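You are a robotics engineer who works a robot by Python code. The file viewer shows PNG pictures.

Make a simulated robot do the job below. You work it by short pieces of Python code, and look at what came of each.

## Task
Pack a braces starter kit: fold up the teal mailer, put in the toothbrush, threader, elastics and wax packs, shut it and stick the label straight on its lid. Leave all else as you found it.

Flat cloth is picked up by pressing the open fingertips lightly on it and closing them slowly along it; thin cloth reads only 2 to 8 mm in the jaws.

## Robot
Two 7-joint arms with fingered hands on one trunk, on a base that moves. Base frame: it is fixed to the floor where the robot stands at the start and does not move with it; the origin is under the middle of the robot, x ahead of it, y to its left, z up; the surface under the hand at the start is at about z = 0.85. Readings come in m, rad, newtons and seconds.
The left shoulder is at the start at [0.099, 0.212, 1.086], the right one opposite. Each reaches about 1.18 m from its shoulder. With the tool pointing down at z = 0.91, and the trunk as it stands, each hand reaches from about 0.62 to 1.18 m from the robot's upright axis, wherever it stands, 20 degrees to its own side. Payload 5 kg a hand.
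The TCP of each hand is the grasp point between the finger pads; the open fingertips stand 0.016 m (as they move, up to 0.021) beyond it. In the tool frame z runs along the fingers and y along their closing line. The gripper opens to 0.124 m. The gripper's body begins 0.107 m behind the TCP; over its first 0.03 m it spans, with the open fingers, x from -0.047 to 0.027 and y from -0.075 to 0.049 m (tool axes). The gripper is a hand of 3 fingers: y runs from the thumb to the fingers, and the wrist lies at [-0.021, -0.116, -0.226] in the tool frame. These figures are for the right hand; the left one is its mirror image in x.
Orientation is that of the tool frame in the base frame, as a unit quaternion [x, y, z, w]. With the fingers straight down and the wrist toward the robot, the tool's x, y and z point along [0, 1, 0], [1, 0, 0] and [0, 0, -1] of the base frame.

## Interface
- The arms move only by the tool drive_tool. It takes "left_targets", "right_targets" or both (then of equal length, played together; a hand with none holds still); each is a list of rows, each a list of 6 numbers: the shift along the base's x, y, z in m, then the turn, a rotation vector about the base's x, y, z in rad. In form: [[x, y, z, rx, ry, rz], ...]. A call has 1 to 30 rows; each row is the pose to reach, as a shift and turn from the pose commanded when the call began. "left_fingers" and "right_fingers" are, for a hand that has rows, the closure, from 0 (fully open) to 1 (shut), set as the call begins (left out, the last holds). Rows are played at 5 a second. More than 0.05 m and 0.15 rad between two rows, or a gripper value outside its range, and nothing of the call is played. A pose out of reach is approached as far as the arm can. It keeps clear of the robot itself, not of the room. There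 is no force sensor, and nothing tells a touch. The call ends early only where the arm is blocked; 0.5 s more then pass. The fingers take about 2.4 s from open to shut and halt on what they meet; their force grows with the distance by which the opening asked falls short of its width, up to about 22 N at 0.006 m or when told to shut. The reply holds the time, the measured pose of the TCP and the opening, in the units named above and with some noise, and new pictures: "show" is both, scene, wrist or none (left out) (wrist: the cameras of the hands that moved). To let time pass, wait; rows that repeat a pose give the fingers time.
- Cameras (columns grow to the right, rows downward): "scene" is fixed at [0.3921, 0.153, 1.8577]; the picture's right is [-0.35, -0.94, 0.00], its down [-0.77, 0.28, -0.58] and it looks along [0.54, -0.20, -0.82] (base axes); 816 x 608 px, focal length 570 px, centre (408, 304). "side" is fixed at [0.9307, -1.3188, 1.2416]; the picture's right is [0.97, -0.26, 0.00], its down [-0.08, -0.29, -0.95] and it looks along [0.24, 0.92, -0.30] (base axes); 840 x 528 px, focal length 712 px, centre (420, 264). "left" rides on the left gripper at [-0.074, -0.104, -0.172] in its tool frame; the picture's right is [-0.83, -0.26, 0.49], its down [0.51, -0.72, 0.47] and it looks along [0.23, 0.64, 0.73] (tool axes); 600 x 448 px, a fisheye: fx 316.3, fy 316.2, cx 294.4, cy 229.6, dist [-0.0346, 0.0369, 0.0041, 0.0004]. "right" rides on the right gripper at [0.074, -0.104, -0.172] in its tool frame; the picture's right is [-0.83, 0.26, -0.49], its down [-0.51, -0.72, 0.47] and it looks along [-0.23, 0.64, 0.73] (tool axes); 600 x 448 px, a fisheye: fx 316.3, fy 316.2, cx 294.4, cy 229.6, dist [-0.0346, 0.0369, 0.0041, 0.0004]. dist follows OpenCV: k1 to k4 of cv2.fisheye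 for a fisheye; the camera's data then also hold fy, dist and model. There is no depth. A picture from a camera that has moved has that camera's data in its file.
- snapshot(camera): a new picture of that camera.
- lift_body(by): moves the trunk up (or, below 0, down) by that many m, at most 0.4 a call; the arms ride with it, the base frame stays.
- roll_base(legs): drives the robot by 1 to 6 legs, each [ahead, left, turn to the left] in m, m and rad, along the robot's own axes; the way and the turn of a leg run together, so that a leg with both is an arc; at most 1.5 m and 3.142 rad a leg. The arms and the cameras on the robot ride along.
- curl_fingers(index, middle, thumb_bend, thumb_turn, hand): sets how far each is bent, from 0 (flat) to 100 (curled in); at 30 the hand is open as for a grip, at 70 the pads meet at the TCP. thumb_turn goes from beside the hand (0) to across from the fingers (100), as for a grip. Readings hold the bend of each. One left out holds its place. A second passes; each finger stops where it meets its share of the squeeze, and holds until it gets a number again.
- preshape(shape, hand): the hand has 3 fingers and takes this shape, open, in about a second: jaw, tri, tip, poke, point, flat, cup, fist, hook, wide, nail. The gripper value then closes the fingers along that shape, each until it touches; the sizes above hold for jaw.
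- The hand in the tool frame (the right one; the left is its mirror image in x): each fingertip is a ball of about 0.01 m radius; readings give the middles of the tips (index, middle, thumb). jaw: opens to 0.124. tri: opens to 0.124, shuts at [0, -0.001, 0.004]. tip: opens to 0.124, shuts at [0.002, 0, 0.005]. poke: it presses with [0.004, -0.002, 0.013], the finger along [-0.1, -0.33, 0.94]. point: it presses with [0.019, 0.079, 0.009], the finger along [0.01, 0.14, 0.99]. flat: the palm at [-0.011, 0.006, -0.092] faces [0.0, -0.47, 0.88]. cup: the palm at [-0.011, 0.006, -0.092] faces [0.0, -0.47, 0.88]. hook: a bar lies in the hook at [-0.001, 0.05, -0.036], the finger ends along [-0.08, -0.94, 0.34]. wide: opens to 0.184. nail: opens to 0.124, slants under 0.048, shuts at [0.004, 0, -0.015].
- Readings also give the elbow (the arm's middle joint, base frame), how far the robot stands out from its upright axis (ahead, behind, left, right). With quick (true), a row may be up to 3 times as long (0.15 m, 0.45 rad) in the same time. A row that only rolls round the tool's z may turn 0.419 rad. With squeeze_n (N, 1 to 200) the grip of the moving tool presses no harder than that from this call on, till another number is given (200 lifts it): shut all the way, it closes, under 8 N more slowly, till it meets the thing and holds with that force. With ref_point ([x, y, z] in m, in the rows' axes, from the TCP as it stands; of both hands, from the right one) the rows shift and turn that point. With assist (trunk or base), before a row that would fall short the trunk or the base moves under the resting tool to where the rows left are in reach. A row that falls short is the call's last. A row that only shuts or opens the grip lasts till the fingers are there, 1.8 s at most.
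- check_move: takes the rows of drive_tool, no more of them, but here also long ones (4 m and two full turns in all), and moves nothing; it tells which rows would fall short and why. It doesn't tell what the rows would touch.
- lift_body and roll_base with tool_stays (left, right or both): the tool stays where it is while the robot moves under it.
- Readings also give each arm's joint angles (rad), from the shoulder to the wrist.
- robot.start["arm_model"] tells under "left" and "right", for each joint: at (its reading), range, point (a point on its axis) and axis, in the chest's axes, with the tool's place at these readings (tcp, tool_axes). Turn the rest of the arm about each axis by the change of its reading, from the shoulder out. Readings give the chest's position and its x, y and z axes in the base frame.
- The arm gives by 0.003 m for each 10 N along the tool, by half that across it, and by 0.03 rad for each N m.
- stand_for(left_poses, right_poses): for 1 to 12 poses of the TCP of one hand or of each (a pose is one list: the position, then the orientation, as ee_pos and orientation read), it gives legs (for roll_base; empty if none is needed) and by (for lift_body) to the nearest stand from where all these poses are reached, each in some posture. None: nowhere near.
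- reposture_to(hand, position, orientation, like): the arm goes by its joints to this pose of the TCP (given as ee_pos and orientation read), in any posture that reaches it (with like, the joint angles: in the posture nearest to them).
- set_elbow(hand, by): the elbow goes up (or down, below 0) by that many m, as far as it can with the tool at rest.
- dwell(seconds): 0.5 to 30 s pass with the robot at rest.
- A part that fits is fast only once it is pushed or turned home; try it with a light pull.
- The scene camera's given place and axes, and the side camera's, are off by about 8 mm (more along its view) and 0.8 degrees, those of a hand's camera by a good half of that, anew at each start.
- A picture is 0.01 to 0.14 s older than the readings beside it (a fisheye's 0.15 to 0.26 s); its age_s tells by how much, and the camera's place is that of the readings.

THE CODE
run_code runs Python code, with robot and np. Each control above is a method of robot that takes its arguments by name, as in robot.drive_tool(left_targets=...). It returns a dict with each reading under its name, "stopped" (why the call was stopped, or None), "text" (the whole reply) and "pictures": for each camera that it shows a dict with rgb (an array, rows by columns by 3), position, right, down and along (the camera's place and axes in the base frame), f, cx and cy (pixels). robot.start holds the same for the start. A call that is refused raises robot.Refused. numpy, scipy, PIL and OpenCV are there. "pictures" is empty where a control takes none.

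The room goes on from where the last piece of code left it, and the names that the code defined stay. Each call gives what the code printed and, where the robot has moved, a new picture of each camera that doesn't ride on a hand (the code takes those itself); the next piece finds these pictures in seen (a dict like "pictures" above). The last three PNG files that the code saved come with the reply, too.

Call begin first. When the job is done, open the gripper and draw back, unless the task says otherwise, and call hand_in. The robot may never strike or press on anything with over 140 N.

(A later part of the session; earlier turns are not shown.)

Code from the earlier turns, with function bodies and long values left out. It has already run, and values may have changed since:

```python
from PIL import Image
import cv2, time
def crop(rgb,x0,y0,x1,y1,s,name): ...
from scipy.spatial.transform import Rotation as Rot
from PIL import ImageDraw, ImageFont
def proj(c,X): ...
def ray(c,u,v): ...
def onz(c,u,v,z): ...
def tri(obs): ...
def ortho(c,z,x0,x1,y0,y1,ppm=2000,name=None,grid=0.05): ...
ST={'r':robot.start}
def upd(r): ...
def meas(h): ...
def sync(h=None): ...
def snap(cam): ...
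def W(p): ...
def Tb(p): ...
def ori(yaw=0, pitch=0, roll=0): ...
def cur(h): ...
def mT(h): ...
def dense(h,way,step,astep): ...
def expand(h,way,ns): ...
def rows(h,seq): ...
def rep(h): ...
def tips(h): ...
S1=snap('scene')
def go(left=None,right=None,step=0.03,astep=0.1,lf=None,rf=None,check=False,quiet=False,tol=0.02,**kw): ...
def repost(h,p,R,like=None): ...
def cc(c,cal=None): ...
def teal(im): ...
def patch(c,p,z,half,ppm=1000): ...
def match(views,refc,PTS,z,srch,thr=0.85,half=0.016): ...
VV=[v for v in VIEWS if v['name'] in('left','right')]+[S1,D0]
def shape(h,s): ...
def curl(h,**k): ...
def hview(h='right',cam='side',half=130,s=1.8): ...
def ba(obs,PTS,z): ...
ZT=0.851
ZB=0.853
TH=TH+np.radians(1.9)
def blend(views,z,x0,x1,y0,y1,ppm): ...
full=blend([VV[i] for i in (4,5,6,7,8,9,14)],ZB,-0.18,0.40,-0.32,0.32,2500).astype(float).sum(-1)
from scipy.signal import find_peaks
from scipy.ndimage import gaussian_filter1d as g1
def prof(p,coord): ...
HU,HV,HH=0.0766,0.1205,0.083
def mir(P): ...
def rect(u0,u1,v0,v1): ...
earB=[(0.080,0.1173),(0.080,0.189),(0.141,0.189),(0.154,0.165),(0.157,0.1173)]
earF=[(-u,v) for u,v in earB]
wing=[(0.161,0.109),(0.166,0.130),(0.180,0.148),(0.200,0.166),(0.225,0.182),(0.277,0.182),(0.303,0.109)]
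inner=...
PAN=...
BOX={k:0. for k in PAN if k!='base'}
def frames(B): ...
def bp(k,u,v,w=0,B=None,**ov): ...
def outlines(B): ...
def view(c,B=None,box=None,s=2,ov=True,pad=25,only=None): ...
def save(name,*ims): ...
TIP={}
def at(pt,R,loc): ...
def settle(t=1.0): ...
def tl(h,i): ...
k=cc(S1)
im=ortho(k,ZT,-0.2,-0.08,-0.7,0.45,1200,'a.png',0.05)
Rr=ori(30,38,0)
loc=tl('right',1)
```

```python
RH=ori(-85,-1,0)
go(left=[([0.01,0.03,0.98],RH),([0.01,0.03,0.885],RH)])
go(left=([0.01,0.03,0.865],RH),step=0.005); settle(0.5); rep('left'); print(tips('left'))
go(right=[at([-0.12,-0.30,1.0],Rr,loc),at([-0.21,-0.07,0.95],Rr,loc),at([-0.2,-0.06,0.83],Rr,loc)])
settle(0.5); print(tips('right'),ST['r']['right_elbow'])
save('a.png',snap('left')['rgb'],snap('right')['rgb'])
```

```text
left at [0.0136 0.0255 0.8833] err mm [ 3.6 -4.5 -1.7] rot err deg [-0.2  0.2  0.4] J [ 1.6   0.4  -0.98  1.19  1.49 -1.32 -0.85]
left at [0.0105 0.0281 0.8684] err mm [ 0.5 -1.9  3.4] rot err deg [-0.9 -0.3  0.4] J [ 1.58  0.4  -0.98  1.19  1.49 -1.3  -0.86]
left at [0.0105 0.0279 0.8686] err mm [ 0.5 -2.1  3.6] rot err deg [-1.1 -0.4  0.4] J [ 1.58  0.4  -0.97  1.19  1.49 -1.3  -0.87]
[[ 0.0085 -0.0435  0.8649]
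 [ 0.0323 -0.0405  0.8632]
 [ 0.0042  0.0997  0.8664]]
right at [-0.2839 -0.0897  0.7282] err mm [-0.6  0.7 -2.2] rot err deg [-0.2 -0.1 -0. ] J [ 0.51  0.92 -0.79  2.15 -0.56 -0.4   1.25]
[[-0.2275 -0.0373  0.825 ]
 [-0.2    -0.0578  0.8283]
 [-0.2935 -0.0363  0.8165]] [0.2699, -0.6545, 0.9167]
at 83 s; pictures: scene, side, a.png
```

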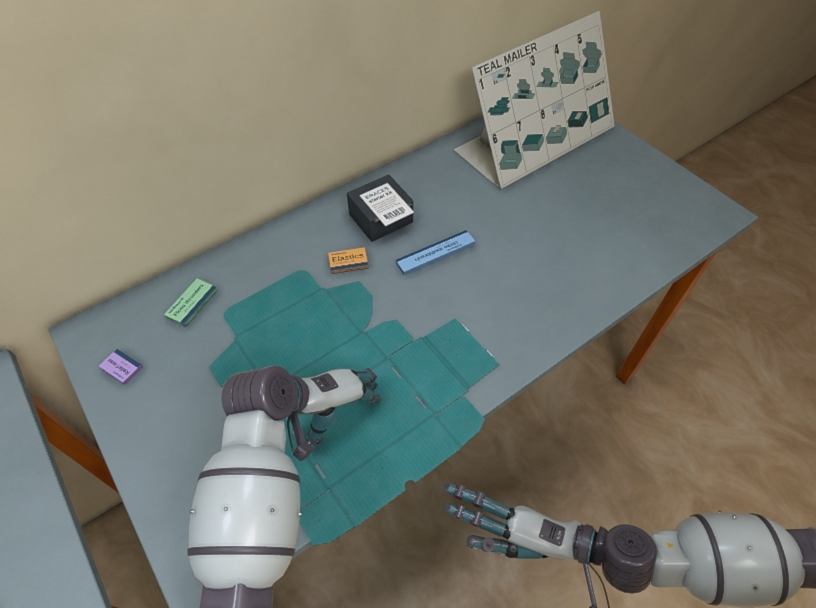

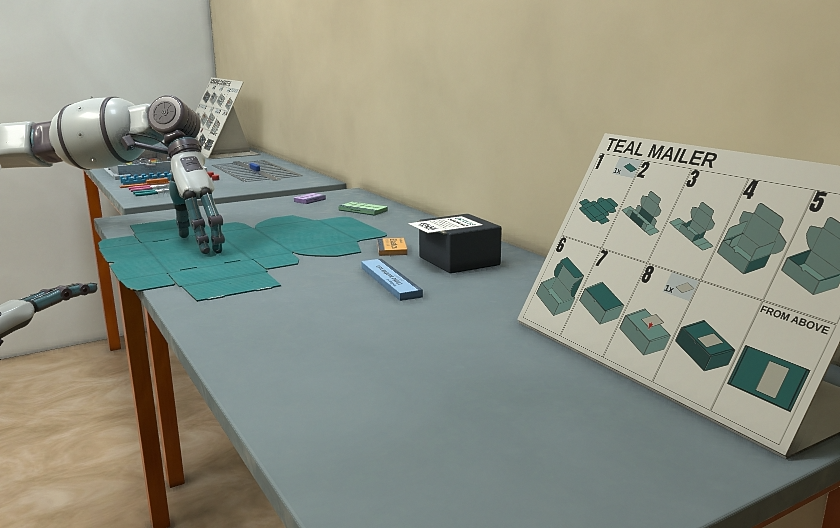

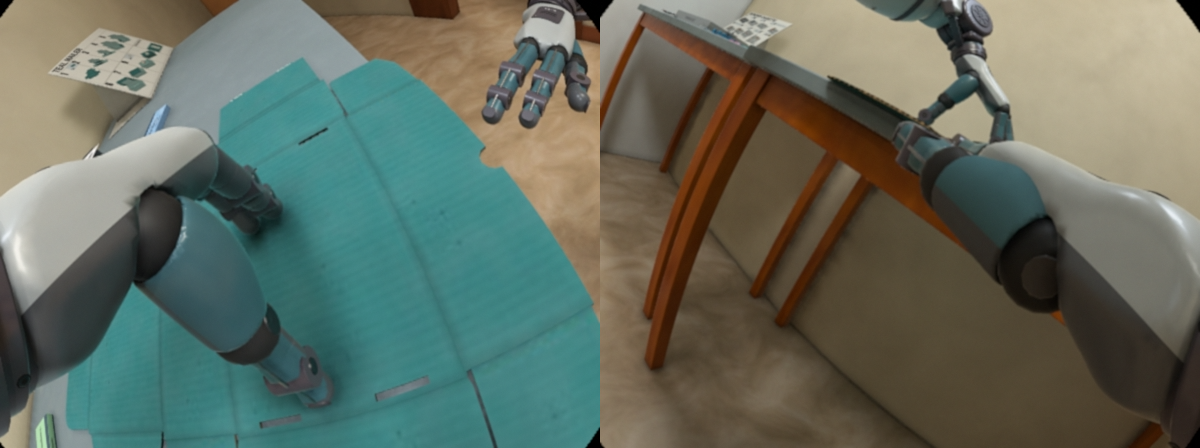

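```python
loc=tl('right',1)
def Fpose(a,rho=0.072,w=-0.012,v=-0.05,yaw=30):
    return at(bp('F',-HU-rho,v,w,F=a),ori(yaw,38-max(0,min(a,90))*0.2,0),loc)
go(right=[Fpose(-10,0.074)],step=0.01)
go(right=[Fpose(a,0.074 if a<20 else 0.068) for a in range(-5,61,5)],step=0.01); settle(0.5); print(tips('right'))
a1=view(snap('side'),{**BOX,'F':60},box=(60,150,330,330),s=2.5)
go(right=[Fpose(a,0.074) for a in range(55,9,-5)],step=0.01); settle(1.0)
a2=view(snap('side'),{**BOX,'F':30},box=(60,150,330,330),s=2.5)
save('a.png',a1,a2)
```

```text
right at [-0.2313 -0.0805  0.7284] err mm [0.2 1.1 1. ] rot err deg [-0.1 -0.   0.1] J [ 0.65  0.87 -0.86  2.06 -0.47 -0.39  1.21]
right at [-0.2236 -0.09    0.8253] err mm [-2.1  1.1 -0.2] rot err deg [-0.1 -0.1  0.3] J [ 1.09  1.03 -1.12  2.24  0.13 -0.68  0.97]
[[-0.1511 -0.0282  0.9038]
 [-0.1243 -0.0499  0.9042]
 [-0.2175 -0.0277  0.9077]]
right at [-0.2368 -0.084   0.7563] err mm [ 1.8 -0.7  0.1] rot err deg [-0.2  0.  -0.3] J [ 0.75  0.94 -0.94  2.14 -0.36 -0.48  1.18]
at 93 s; pictures: scene, side, a.png
```

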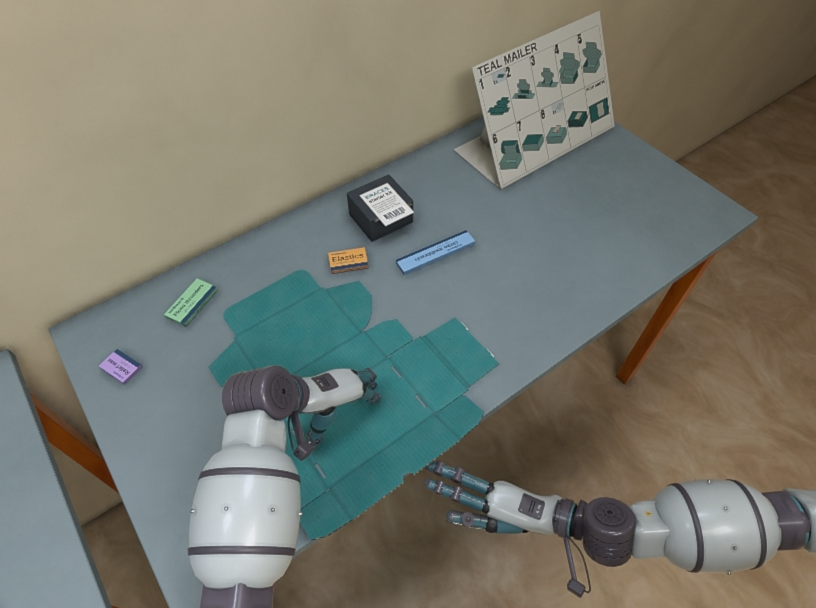

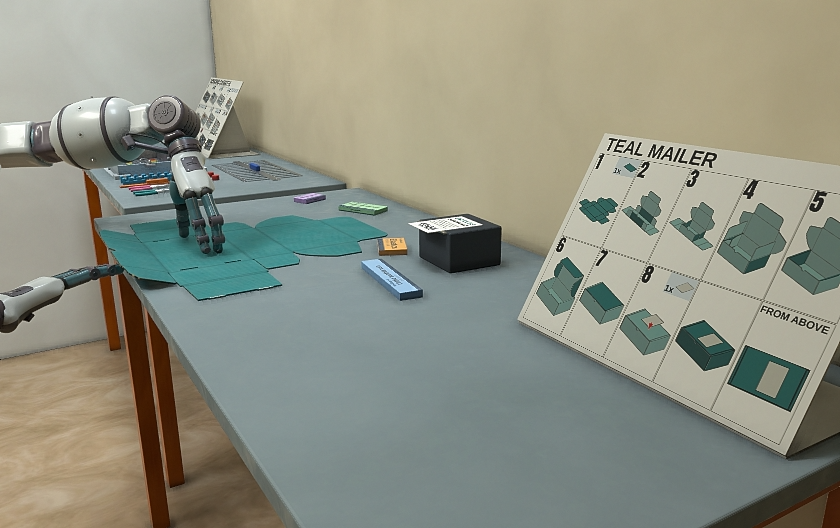

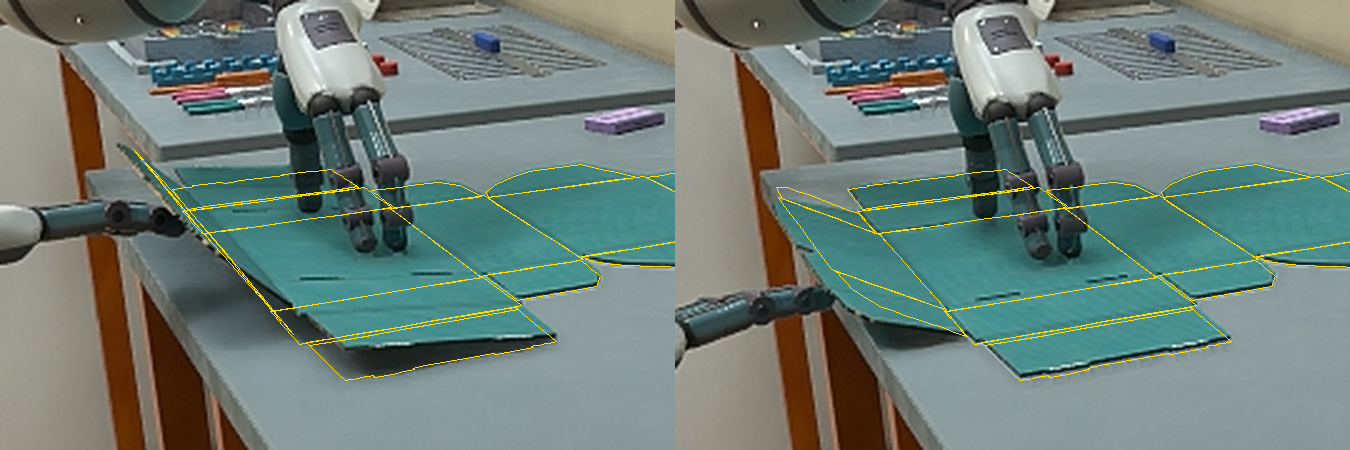

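```python
from scipy.ndimage import map_coordinates, gaussian_filter
from scipy.optimize import minimize
from scipy.spatial import ConvexHull
EDG={}; HULL={}
for k_,(par,hp,ax,P_) in PAN.items():
    P_=np.array(P_+[P_[0]]); pts=[];tg=[]
    for i in range(len(P_)-1):
        L=np.linalg.norm(P_[i+1]-P_[i]); n=int(L/0.006)
        for t in (np.arange(n)+0.5)/max(n,1): pts.append(P_[i]+t*(P_[i+1]-P_[i])); tg.append((P_[i+1]-P_[i])/L)
    EDG[k_]=(np.c_[np.array(pts),np.zeros(len(pts))],np.c_[np.array(tg),np.zeros(len(tg))]); HULL[k_]=ConvexHull(P_[:-1]).equations
def visible(F,X,C):
    vis=np.ones(len(X),bool); d=X-C; L=np.linalg.norm(d,axis=1)
    for k,(R,t) in F.items():
        o=R.T@(C-t); dl=d@R; s=-o[2]/np.where(np.abs(dl[:,2])<1e-9,1e-9,dl[:,2])
        q=o[:2]+s[:,None]*dl[:,:2]; E=HULL[k]
        vis&=~((s>0)&((1-s)*L>0.004)&((q@E[:,:2].T+E[:,2]).max(1)<-0.001))
    return vis
def prep(c,sig=0.9):
    f=np.log(c['rgb'].astype(np.float32)+12); ch=[f.mean(-1)*1.0,(f[...,1]-f[...,0])*1.5]
    return cc(c),[(gaussian_filter(x,sig,order=(0,1)),gaussian_filter(x,sig,order=(1,0))) for x in ch]
def score(B,pc,only=None):
    F=frames(B); ks=[k for k in PAN if only is None or k in only]
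    X=np.concatenate([EDG[k][0]@F[k][0].T+F[k][1] for k in ks]); T=np.concatenate([EDG[k][1]@F[k][0].T for k in ks]); s=0
    for c,G in pc:
        v=visible(F,X,c['position']); uv=proj(c,X[v]); t=proj(c,X[v]+0.001*T[v])-uv; t/=np.linalg.norm(t,axis=1)[:,None]+1e-9
        e=0
        for gx,gy in G:
            a=map_coordinates(gx,[uv[:,1],uv[:,0]],order=1); b=map_coordinates(gy,[uv[:,1],uv[:,0]],order=1)
            e=e+np.abs(-a*t[:,1]+b*t[:,0])-np.abs(a*t[:,0]+b*t[:,1])
        s+=np.tanh(e/0.08).sum()-0.08*v.sum()
    return s
def subtree(k):
    out=[k]
    for n in PAN:
        if PAN[n][0] in out: out.append(n)
    return out
def fit(cams,ranges,pose=True,B=None,it=2):
    B=BOX if B is None else B
    pc=[prep(c) for c in cams]
    for j in range(it):
        for k,(a,b) in ranges.items():
            if k in('u','v','dz'): g=np.arange(a,b+1e-9,0.001)
            elif k in('yaw','rx','ry'): g=np.arange(a,b+1e-9,0.3)
            else: g=np.arange(a,b+1e-9,1.0)
            only=subtree(k) if k in PAN else None
            if j==0 and k in PAN and k[0] not in 'r': only=[n for n in only if n==k or not any(n in subtree(m) for m in ranges if m!=k and m in subtree(k))]
            B[k]=float(g[np.argmax([score({**B,k:x},pc,only) for x in g])])
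        if pose:
            f=lambda x:-score({**B,'u':B['u']+x[0]*0.002,'v':B['v']+x[1]*0.002,'yaw':B['yaw']+x[2]*0.7},pc)
            x=minimize(f,np.zeros(3),method='Nelder-Mead',options=dict(initial_simplex=np.vstack([np.zeros(3),np.eye(3)]),xatol=0.1,fatol=0.3)).x
            B['u']+=x[0]*0.002;B['v']+=x[1]*0.002;B['yaw']+=x[2]*0.7
    print({k:round(float(v),4 if k in('u','v','dz') else 1) for k,v in B.items() if v!=0})
def view(c,B=None,box=None,s=2,ov=True,pad=25,only=None):
    B=B or BOX; k=cc(c); F=frames(B); H,Wd=c['rgb'].shape[:2]
    X=np.concatenate([EDG[n][0]@F[n][0].T+F[n][1] for n in PAN if not only or n in only]); A=proj(k,X)
    if box is None: box=(max(0,A[:,0].min()-pad),max(0,A[:,1].min()-pad),min(Wd,A[:,0].max()+pad),min(H,A[:,1].max()+pad))
    box=tuple(int(x) for x in box)
    im=Image.fromarray(c['rgb']).crop(box); im=im.resize((int(im.width*s),int(im.height*s)),Image.LANCZOS)
    if ov:
        d=ImageDraw.Draw(im)
        for a,b in (A[visible(F,X,k['position'])]-box[:2]+0.5)*s: d.rectangle((a-0.5,b-0.5,a+0.5,b+0.5),fill=(255,230,0))
    return np.array(im)
def look(ranges={},cams=('scene','side'),pose=True,name='a.png',show=True):
    global C
    C={n:snap(n) for n in cams}
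    if ranges or pose: fit(list(C.values()),ranges,pose)
    if show: save(name,*[view(c,s={'scene':1.8,'side':2.2}.get(n,1.0),box=None if n in('scene','side') else (0,0,600,448)) for n,c in C.items()])
go(right=[Fpose(a,0.074) for a in (0,-8)],step=0.01); settle(1.0)
t=time.time(); look({'F':(-5,40)}); print(time.time()-t); rep('left'); print(tips('left'))
```

```text
right at [-0.2325 -0.0817  0.7292] err mm [-0.2 -0.1 -0.7] rot err deg [-0.1  0.1  0.1] J [ 0.67  0.89 -0.88  2.06 -0.49 -0.4   1.24]
{'F': 21.0, 'u': -0.0012, 'v': 0.0015, 'yaw': 0.2}
3.970398426055908
left at [0.0122 0.0274 0.8679] err mm [ 2.2 -2.6  2.9] rot err deg [-1.1 -0.3  0.5] J [ 1.57  0.4  -0.97  1.19  1.49 -1.3  -0.87]
[[ 0.0104 -0.044   0.8642]
 [ 0.0352 -0.0432  0.8632]
 [ 0.0049  0.0999  0.8654]]
at 95 s; pictures: scene, side, a.png
```

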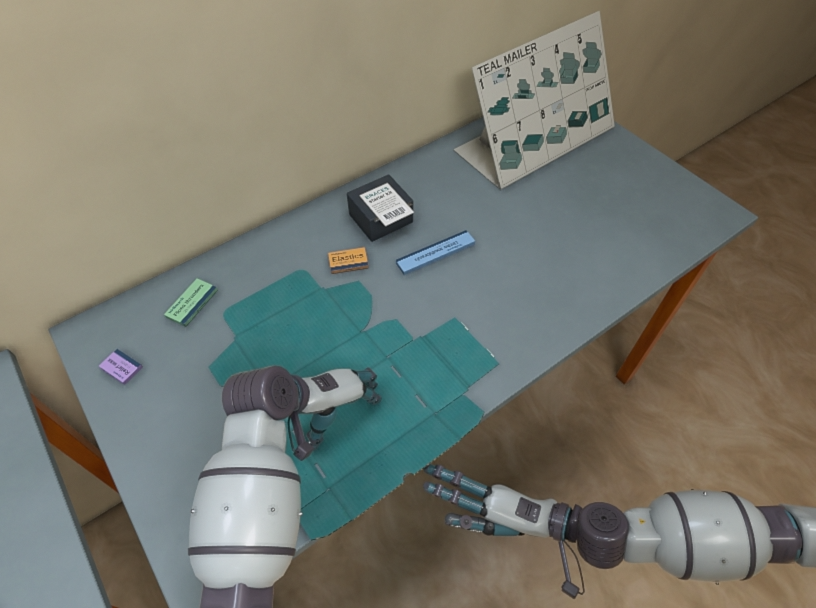

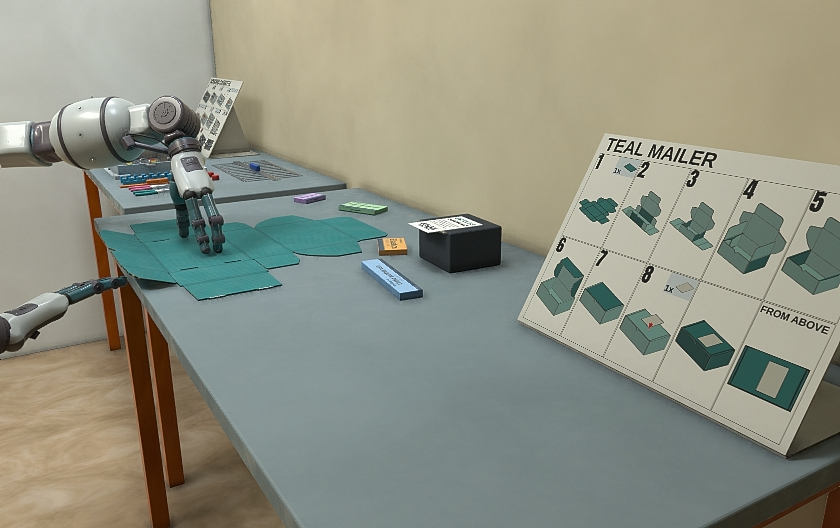

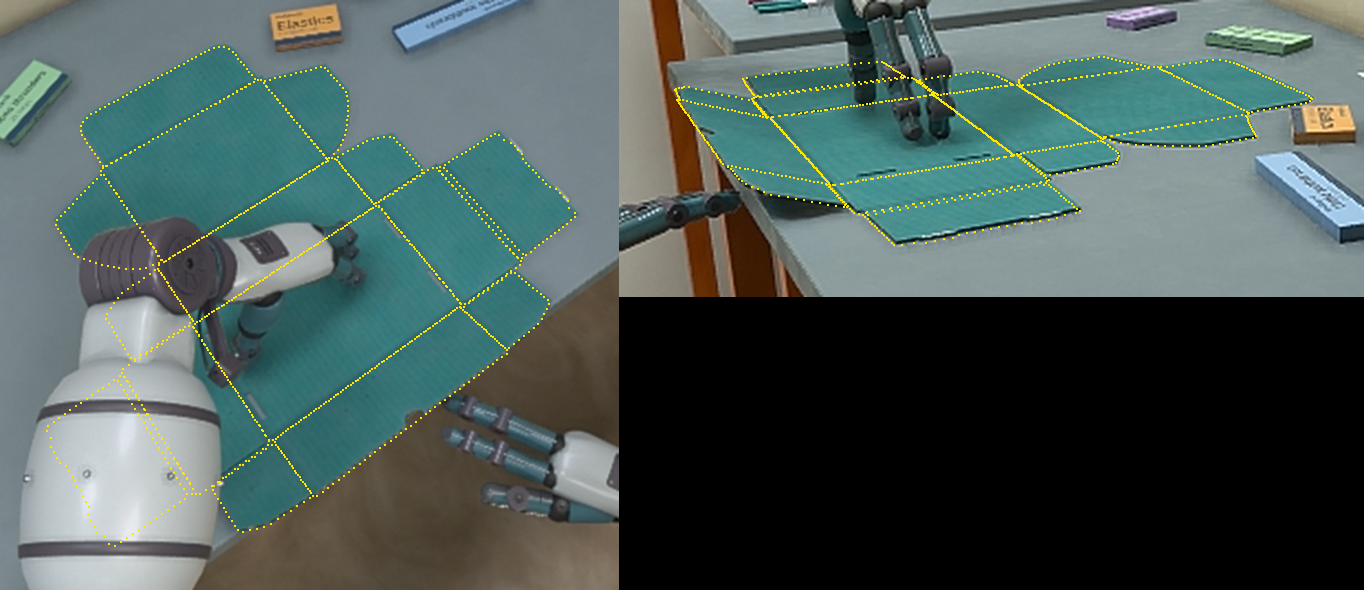

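```python
RH=ori(-88,-3,0)
go(left=[([0.01,0.03,0.88],None),([-0.008,0.015,0.88],RH)],step=0.01,quiet=True)
go(left=([-0.008,0.015,0.863],RH),step=0.005); settle(0.5); print(tips('left'))
go(right=[Fpose(a,0.074 if a<25 else 0.066) for a in range(5,116,5)],step=0.01); settle(0.5); print(tips('right'))
look({'F':(80,130)},name='a.png')
go(right=[Fpose(a,0.066) for a in range(110,59,-10)],step=0.015); settle(1.0)
look({'F':(50,110)},name='b.png')
```

```text
left at [-0.0061  0.0113  0.8711] err mm [ 1.9 -3.7  8.1] rot err deg [-1.3 -0.6  0.2] J [ 1.59  0.39 -1.01  1.23  1.49 -1.32 -0.86]
[[-0.0119 -0.0598  0.8654]
 [ 0.0127 -0.0593  0.865 ]
 [-0.0092  0.0841  0.871 ]]
right at [-0.168  -0.0935  0.8497] err mm [-0.2  0.1  0.5] rot err deg [ 0.1 -0.6  0.3] J [ 1.32  0.98 -1.2   2.14  0.43 -0.74  0.83]
[[-0.0892 -0.0282  0.9198]
 [-0.0615 -0.0492  0.9201]
 [-0.1551 -0.0274  0.9289]]
{'F': 110.0, 'u': 0.0015, 'v': 0.0014, 'yaw': -0.2}
right at [-0.2177 -0.0889  0.8215] err mm [ 1.4  0.2 -2.3] rot err deg [0.2 0.2 0.2] J [ 1.1   1.02 -1.12  2.23  0.14 -0.68  0.98]
{'F': 71.0, 'u': 0.0016, 'v': 0.0008, 'yaw': -0.2}
at 106 s; pictures: scene, side, a.png, b.png
```

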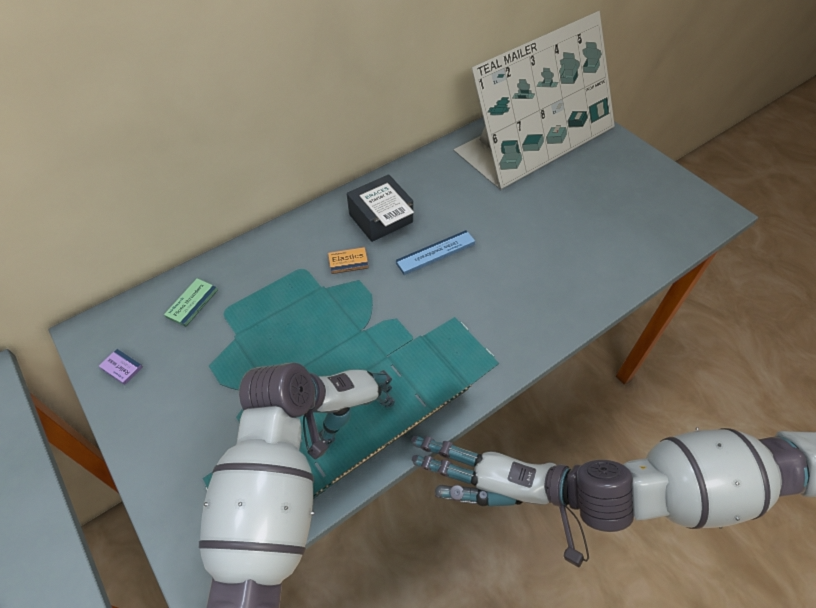

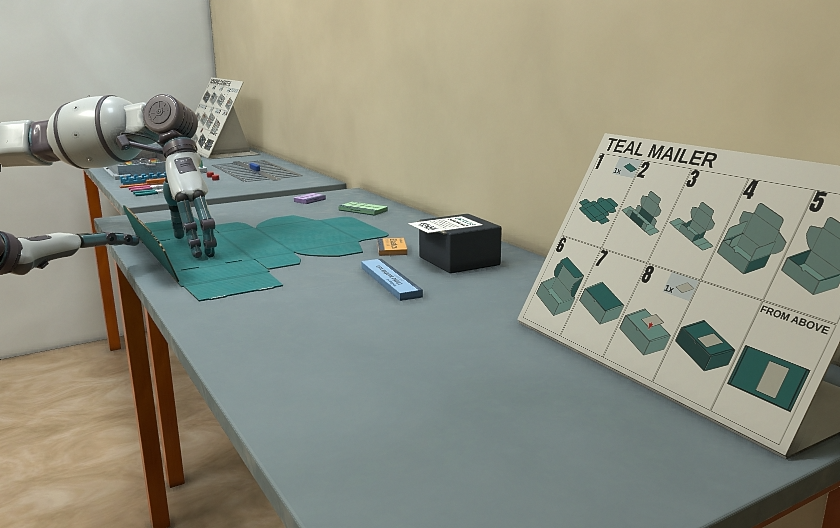

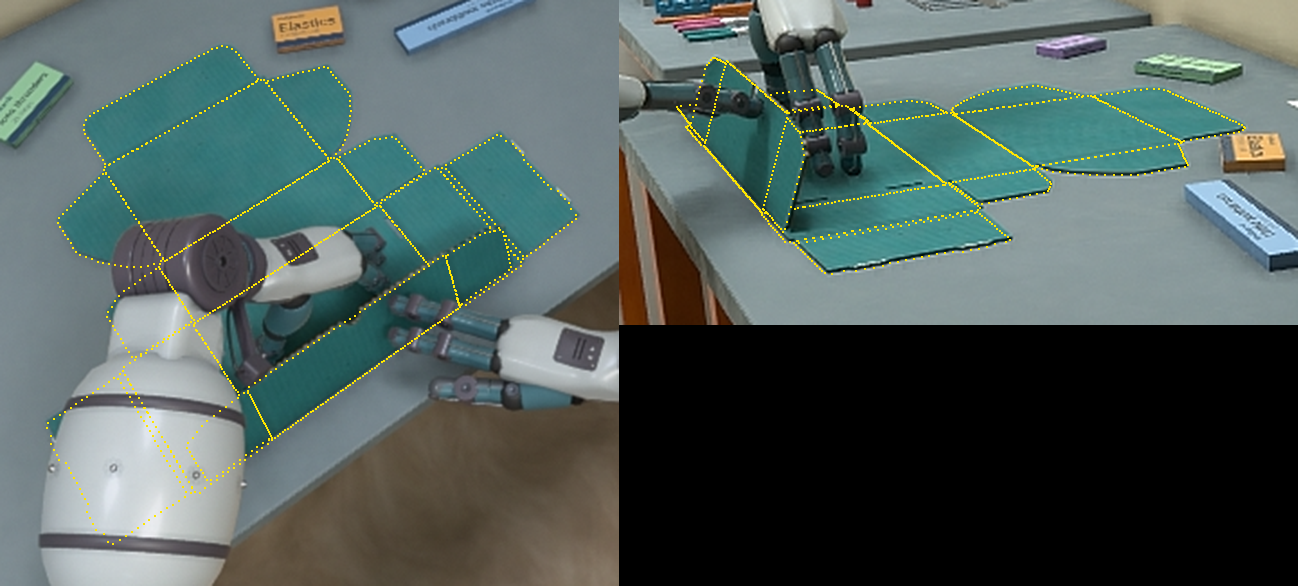

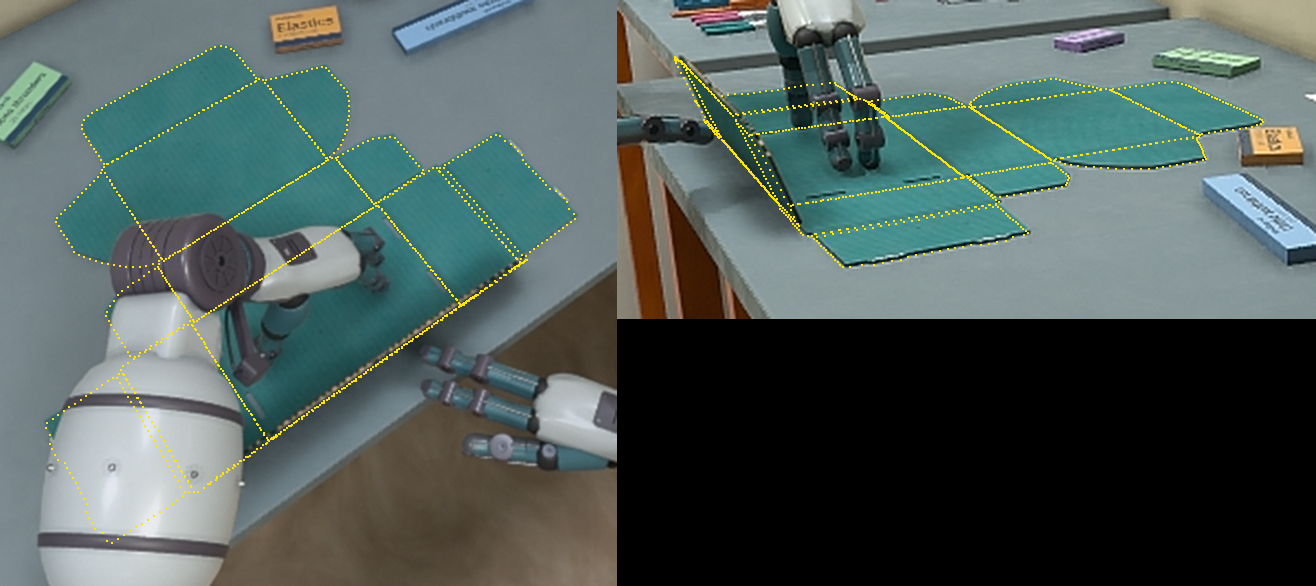

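```python
RH=ori(-88,1.5,0)
go(left=[([-0.008,0.015,0.88],None),([0.008,0.015,0.88],RH)],step=0.01,quiet=True)
go(left=([0.008,0.015,0.864],RH),step=0.005); settle(8); print(tips('left'))
look({'F':(50,110)},show=False)
go(right=[Fpose(a,0.066) for a in range(65,116,5)],step=0.01); settle(0.5)
look({'F':(80,130)},show=False); settle(12); look({'F':(80,130)},show=False)
go(right=[Fpose(a,0.066) for a in range(110,59,-10)],step=0.015); settle(1.0)
look({'F':(50,110)},show=False)
```

```text
left at [0.0106 0.0113 0.8658] err mm [ 2.6 -3.7  1.8] rot err deg [-0.1 -0.1  0.4] J [ 1.58  0.37 -0.97  1.16  1.52 -1.31 -0.92]
[[ 0.0034 -0.0594  0.8647]
 [ 0.0281 -0.0602  0.8638]
 [ 0.0056  0.0791  0.8629]]
{'F': 71.0, 'u': 0.0013, 'v': 0.0009, 'yaw': -0.1}
right at [-0.1653 -0.0936  0.8494] err mm [0.2 0.3 0.2] rot err deg [-0.1 -0.5  0.3] J [ 1.31  0.98 -1.19  2.13  0.44 -0.74  0.81]
{'F': 109.0, 'u': 0.0053, 'v': 0.0004, 'yaw': 1.2}
{'F': 108.0, 'u': 0.0052, 'v': 0.0002, 'yaw': 1.4}
right at [-0.2115 -0.0928  0.8233] err mm [ 2.6  0.9 -0.5] rot err deg [0.  0.1 0.3] J [ 1.12  1.02 -1.13  2.22  0.15 -0.67  0.97]
{'F': 73.0, 'u': 0.0051, 'v': 0.0002, 'yaw': 1.4}
at 139 s; pictures: scene, side
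```

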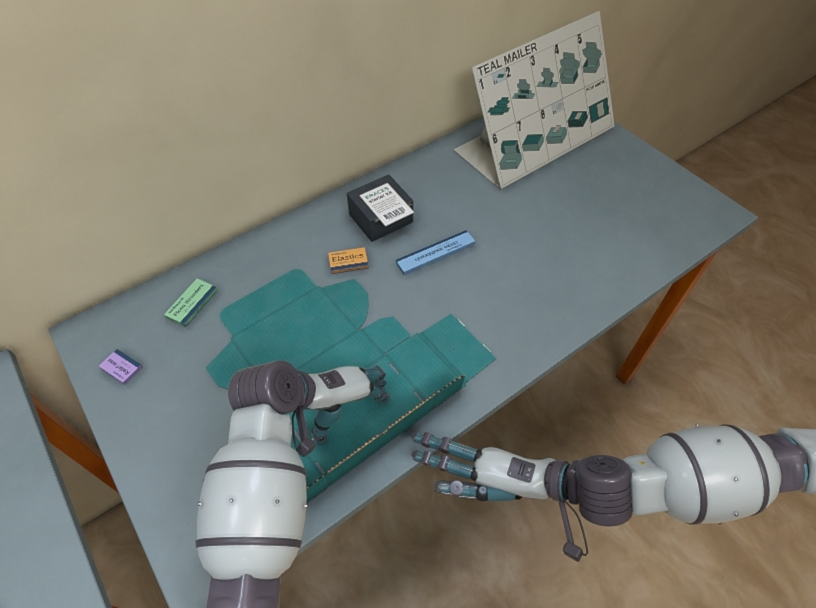

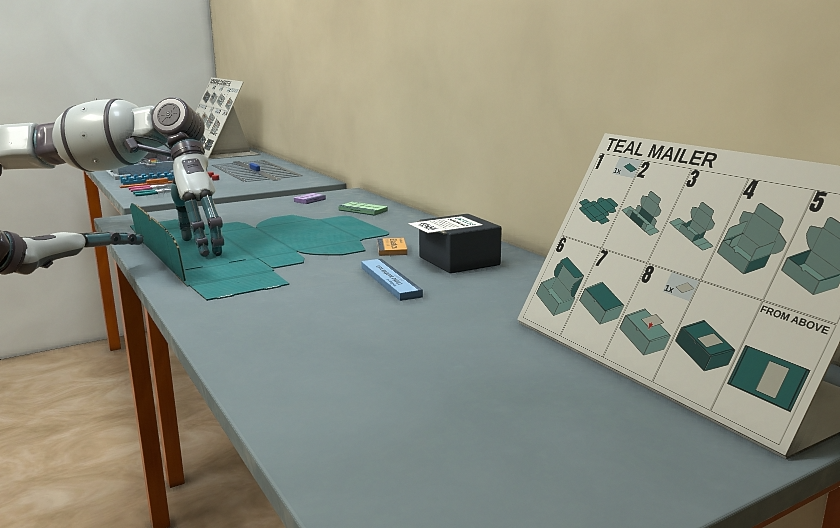

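```python
go(left=[([0.008,0.015,0.878],None),([0.016,0.012,0.878],ori(-88,0.8,0))],step=0.01,quiet=True)
go(left=([0.016,0.012,0.860],None),step=0.005); settle(0.5); print(tips('left'))
go(right=[Fpose(a,0.066,v=-0.02) for a in range(65,136,5)],step=0.01); settle(3)
look({'F':(100,140)},name='a.png')
go(right=[Fpose(a,0.066,v=-0.02) for a in range(130,59,-10)],step=0.015); settle(1.0)
look({'F':(60,110)},show=False)
```

```text
left at [0.018  0.0084 0.8657] err mm [ 2.  -3.6  5.7] rot err deg [-0.9 -0.6  0.2] J [ 1.58  0.35 -0.96  1.12  1.52 -1.31 -0.95]
[[ 0.0119 -0.0628  0.8639]
 [ 0.0351 -0.0625  0.8637]
 [ 0.0146  0.0815  0.8614]]
right at [-0.1399 -0.0657  0.8404] err mm [ 0.1 -0.1  0.9] rot err deg [ 0.  -0.6  0.4] J [ 1.33  0.89 -1.2   2.06  0.42 -0.76  0.81]
{'F': 131.0, 'u': 0.0059, 'v': 0.0006, 'yaw': 1.1}
right at [-0.2137 -0.0634  0.8225] err mm [ 0.5 -0.7 -1.3] rot err deg [ 0.  -0.3  0.2] J [ 1.11  0.96 -1.14  2.22  0.11 -0.73  0.97]
{'F': 72.0, 'u': 0.0057, 'v': 0.0003, 'yaw': 1.2}
at 156 s; pictures: scene, side, a.png
```

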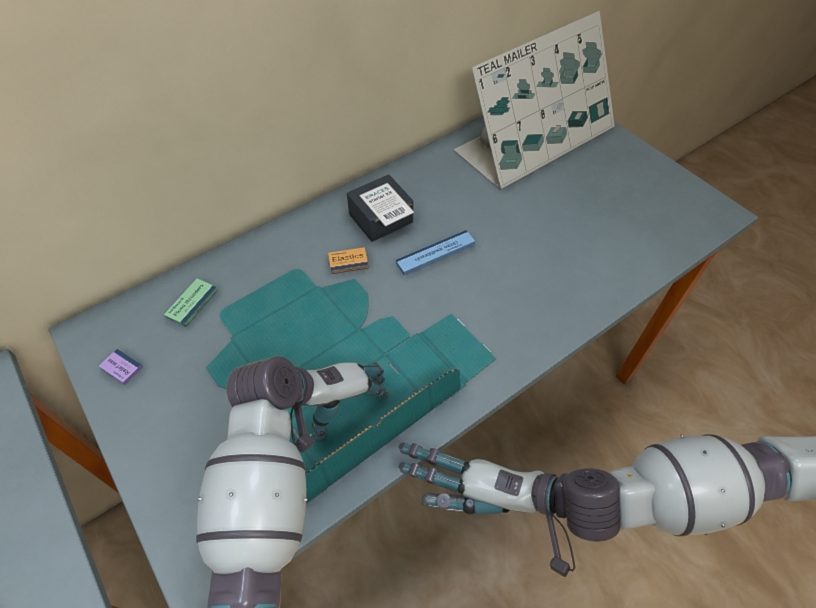

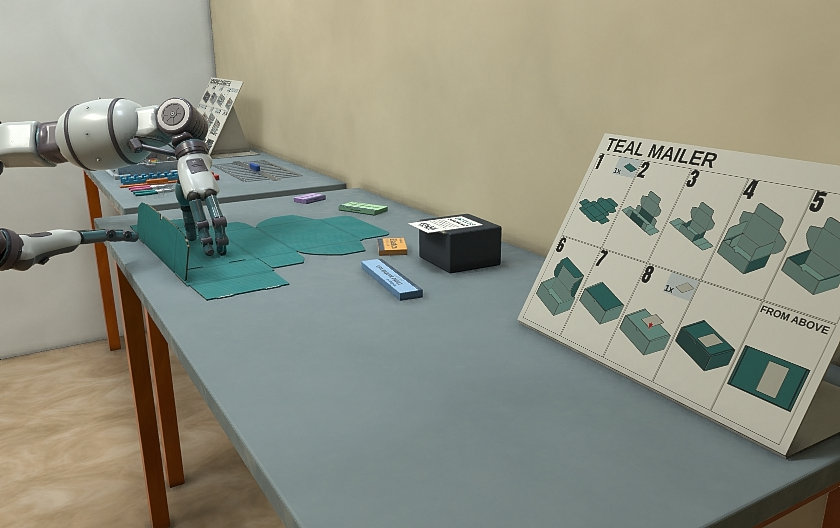

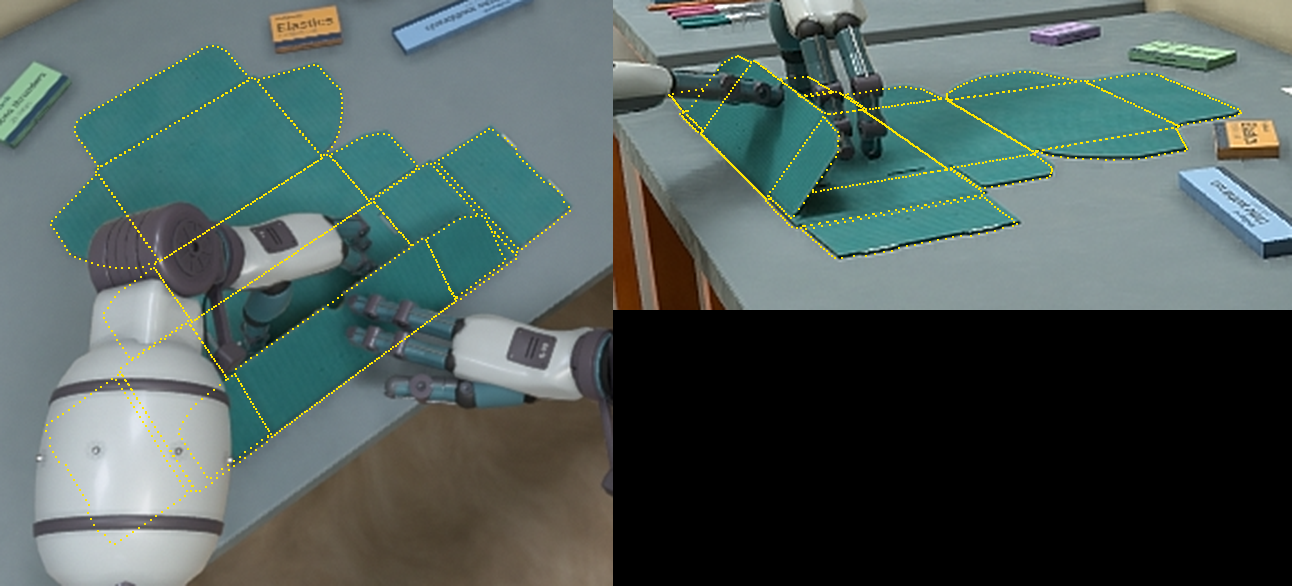

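```python
look({'F':(80,110)},name='a.png')
for n in C:
    pc=[prep(C[n])]; print(n,[(a,int(score({**BOX,'F':a},pc,subtree('F')))) for a in range(68,100,2)])
```

```text
{'F': 99.0, 'u': 0.0063, 'v': 0.001, 'yaw': 1.0}
scene [(68, 84), (70, 150), (72, 153), (74, 143), (76, 86), (78, 58), (80, 50), (82, 45), (84, 39), (86, 40), (88, 41), (90, 44), (92, 50), (94, 58), (96, 93), (98, 99)]
side [(68, 62), (70, 59), (72, 55), (74, 49), (76, 48), (78, 47), (80, 46), (82, 44), (84, 46), (86, 48), (88, 48), (90, 49), (92, 50), (94, 67), (96, 86), (98, 105)]
at 159 s; pictures: a.png
```

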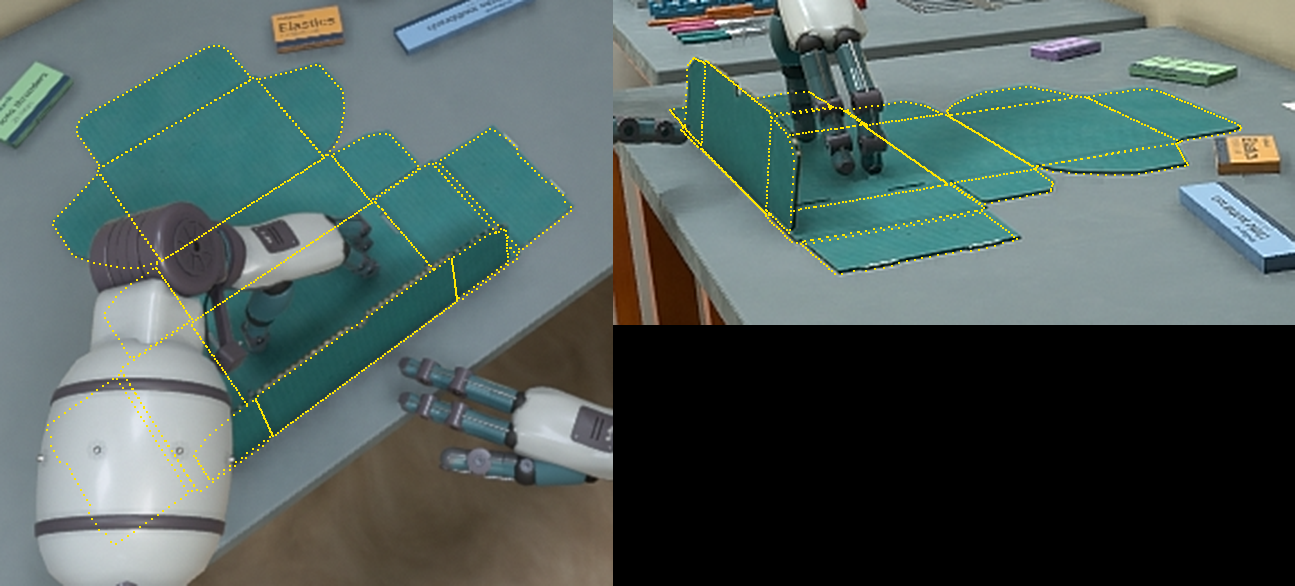

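```python
from scipy.spatial import cKDTree
def score(B,pc,only=None):
    F=frames(B); ks=[k for k in PAN if only is None or k in only]
    X=np.concatenate([EDG[k][0]@F[k][0].T+F[k][1] for k in ks]); T=np.concatenate([EDG[k][1]@F[k][0].T for k in ks]); s=0
    for c,G in pc:
        v=visible(F,X,c['position'])
        if v.sum()<2: continue
        uv=proj(c,X[v]); t=proj(c,X[v]+0.006*T[v])-uv; L=np.linalg.norm(t,axis=1)+1e-9; t/=L[:,None]
        e=0
        for gx,gy in G:
            a=map_coordinates(gx,[uv[:,1],uv[:,0]],order=1); b=map_coordinates(gy,[uv[:,1],uv[:,0]],order=1)
            e=e+np.abs(-a*t[:,1]+b*t[:,0])-np.abs(a*t[:,0]+b*t[:,1])
        pr_=cKDTree(uv).query_pairs(6.0,output_type='ndarray'); den=np.ones(len(uv))
        if len(pr_):
            w=np.exp(-((uv[pr_[:,0]]-uv[pr_[:,1]])**2).sum(1)/(2*2.8**2)); np.add.at(den,pr_[:,0],w); np.add.at(den,pr_[:,1],w)
        s+=((np.tanh(e/0.08)-0.1)/den).sum()
    return s
for n in C:
    pc=[prep(C[n])]; print(n,[(a,int(score({**BOX,'F':a},pc,subtree('F')))) for a in range(68,106,2)])
go(right=[at([-0.2,-0.1,1.0],ori(30,20,0),loc),([0.0,-0.62,1.0],ori(0,0,0))])
shape('right','nail'); settle(1.0)
ims=[]
for f in(0.6,0.75,0.9):
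    go(right=(cur('right')[0],None),rf=f,quiet=True); r=settle(1.0); print(f,r['right_bend'],r['right_fingertips'],r['right_finger_gap'])
    c=snap('side'); u,v=proj(cc(c),mT('right')[0]).astype(int)
    ims.append(np.array(Image.fromarray(c['rgb']).crop((u-55,v-75,u+55,v+25)).resize((440,400),Image.LANCZOS)))
save('a.png',*ims)
```

```text
scene [(68, 17), (70, 25), (72, 24), (74, 26), (76, 23), (78, 21), (80, 21), (82, 19), (84, 17), (86, 17), (88, 17), (90, 18), (92, 20), (94, 24), (96, 41), (98, 44), (100, 38), (102, 34), (104, 37)]
side [(68, 7), (70, 7), (72, 7), (74, 6), (76, 6), (78, 6), (80, 6), (82, 6), (84, 6), (86, 6), (88, 6), (90, 6), (92, 6), (94, 10), (96, 14), (98, 19), (100, 21), (102, 17), (104, 16)]
right at [ 0.0004 -0.6177  1.0006] err mm [0.4 2.3 0.6] rot err deg [0.3 0.1 0.1] J [ 1.71  1.08 -1.02  1.18  1.34 -1.09 -0.01]
right nail [28.0, 91.0, 32.0, 92.0] [[0.0005, 0.0741, 0.0015], [-0.0135, -0.003, -0.0538], [0.0114, -0.0614, 0.0052]] 0.1202
0.6 [62.0, 93.0, 43.0, 100.0] [[0.0027, 0.0353, -0.0132], [-0.0127, -0.0041, -0.0571], [0.0037, -0.0363, -0.0146]] 0.0503
0.75 [71.0, 93.0, 50.0, 100.0] [[0.004, 0.0275, -0.0149], [-0.0127, -0.0041, -0.0571], [0.0025, -0.0265, -0.0173]] 0.0319
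0.9 [73.0, 93.0, 50.0, 100.0] [[0.0062, 0.0157, -0.0146], [-0.0138, -0.0047, -0.0568], [0.003, -0.0159, -0.0164]] 0.0127
at 176 s; pictures: scene, side, a.png
```

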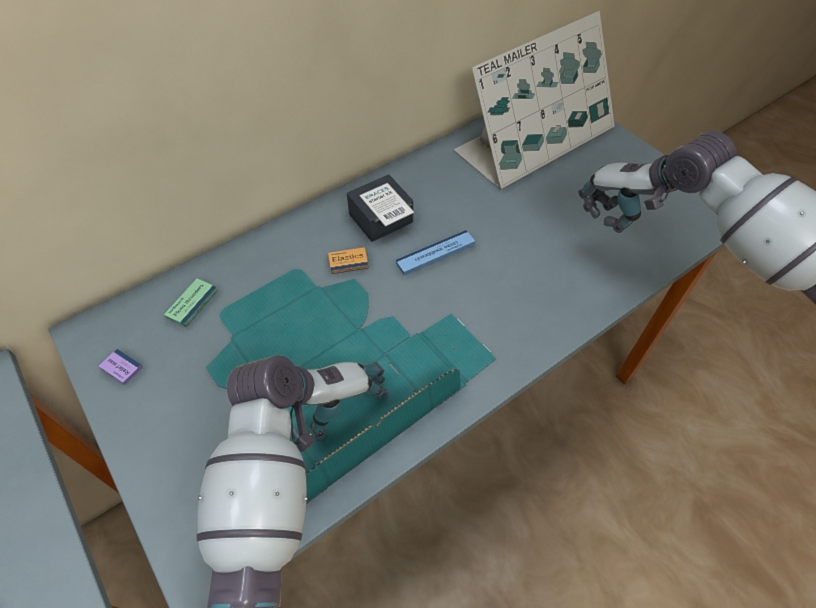

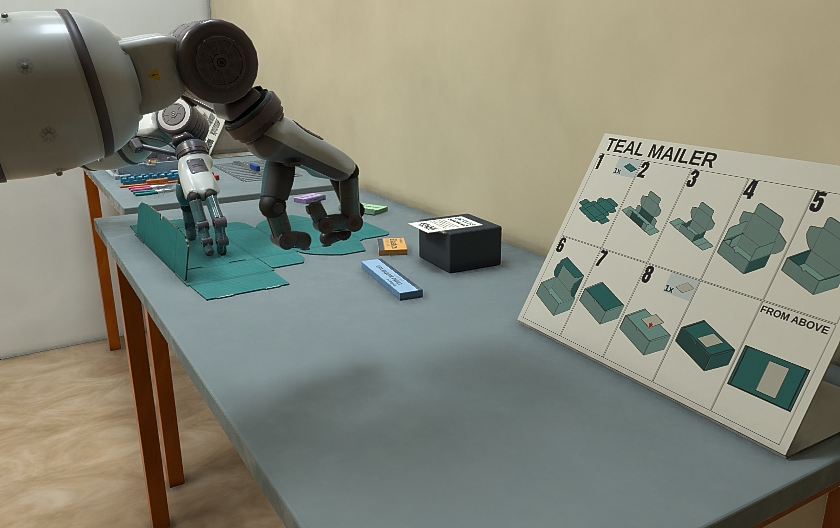

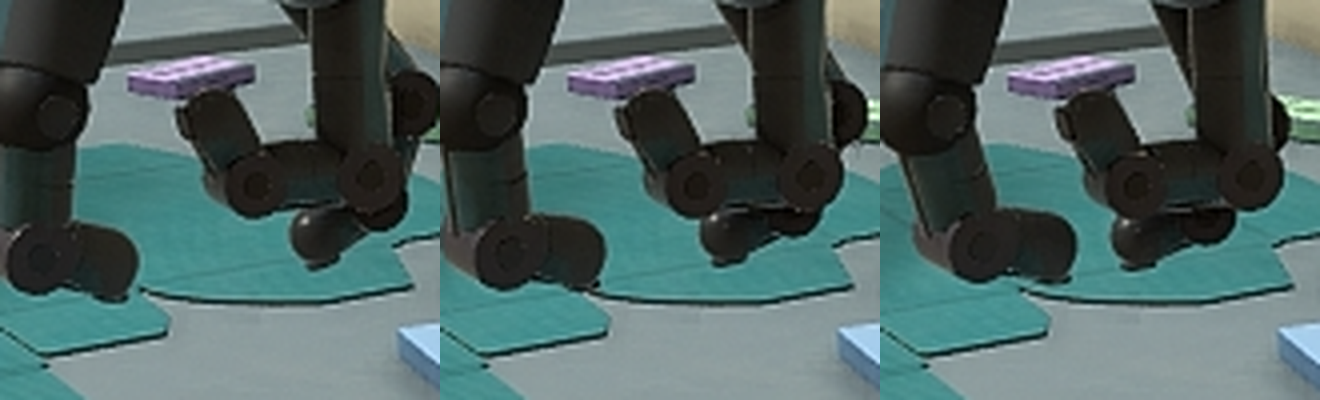

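```python
go(right=(cur('right')[0],None),rf=0.6,quiet=True); r=settle(1.0); li=tl('right',0); print(r['right_fingertips'])
Rn=ori(0,-5,0)
def zoom(cam,p,half=(60,40),s=4):
    c=snap(cam); u,v=proj(cc(c),p).astype(int)
    return np.array(Image.fromarray(c['rgb']).crop((u-half[0],v-half[1],u+half[0],v+half[1])).resize((int(2*half[0]*s),int(2*half[1]*s)),Image.LANCZOS))
e=bp('iR',0.0715,-0.255); print(e)
p0=e+[0.022,0,0]
go(right=[at([p0[0],p0[1],0.95],Rn,li),at([p0[0],p0[1],0.875],Rn,li)]); settle(0.5)
for z in(0.868,0.865,0.862,0.860):
    go(right=at([p0[0],p0[1],z],Rn,li),quiet=True); settle(0.5); print(z,tips('right')[[0,2]].ravel())
ims=[zoom('side',e,s=3.5)]
for du in(0.008,0.0):
    go(right=at([e[0]+du,p0[1],0.861],Rn,li),step=0.003,quiet=True); settle(0.5); print(du,tips('right')[[0,2]].ravel()); ims.append(zoom('side',e,s=3.5))
save('a.png',*ims)
```

```text
[[0.0031, 0.0358, -0.0129], [-0.0138, -0.0047, -0.0568], [0.0034, -0.0359, -0.0148]]
[ 0.0823 -0.2527  0.852 ]
right at [ 0.0673 -0.2559  0.8654] err mm [-0.2 -0.   0.1] rot err deg [-0.1 -0.1  0.3] J [ 1.66  0.69 -1.19  1.34  0.94 -1.14  0.6 ]
0.868 [ 0.1035 -0.253   0.869   0.0322 -0.2531  0.8768]
0.865 [ 0.1023 -0.2524  0.8653  0.031  -0.2524  0.8731]
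0.862 [ 0.1037 -0.2527  0.8636  0.0324 -0.2527  0.8714]
0.86 [ 0.1036 -0.2528  0.8615  0.0323 -0.2528  0.8693]
0.008 [ 0.09   -0.2505  0.8622  0.0187 -0.2505  0.87  ]
0.0 [ 0.0834 -0.2519  0.8602  0.0121 -0.252   0.868 ]
at 194 s; pictures: scene, side, a.png
```

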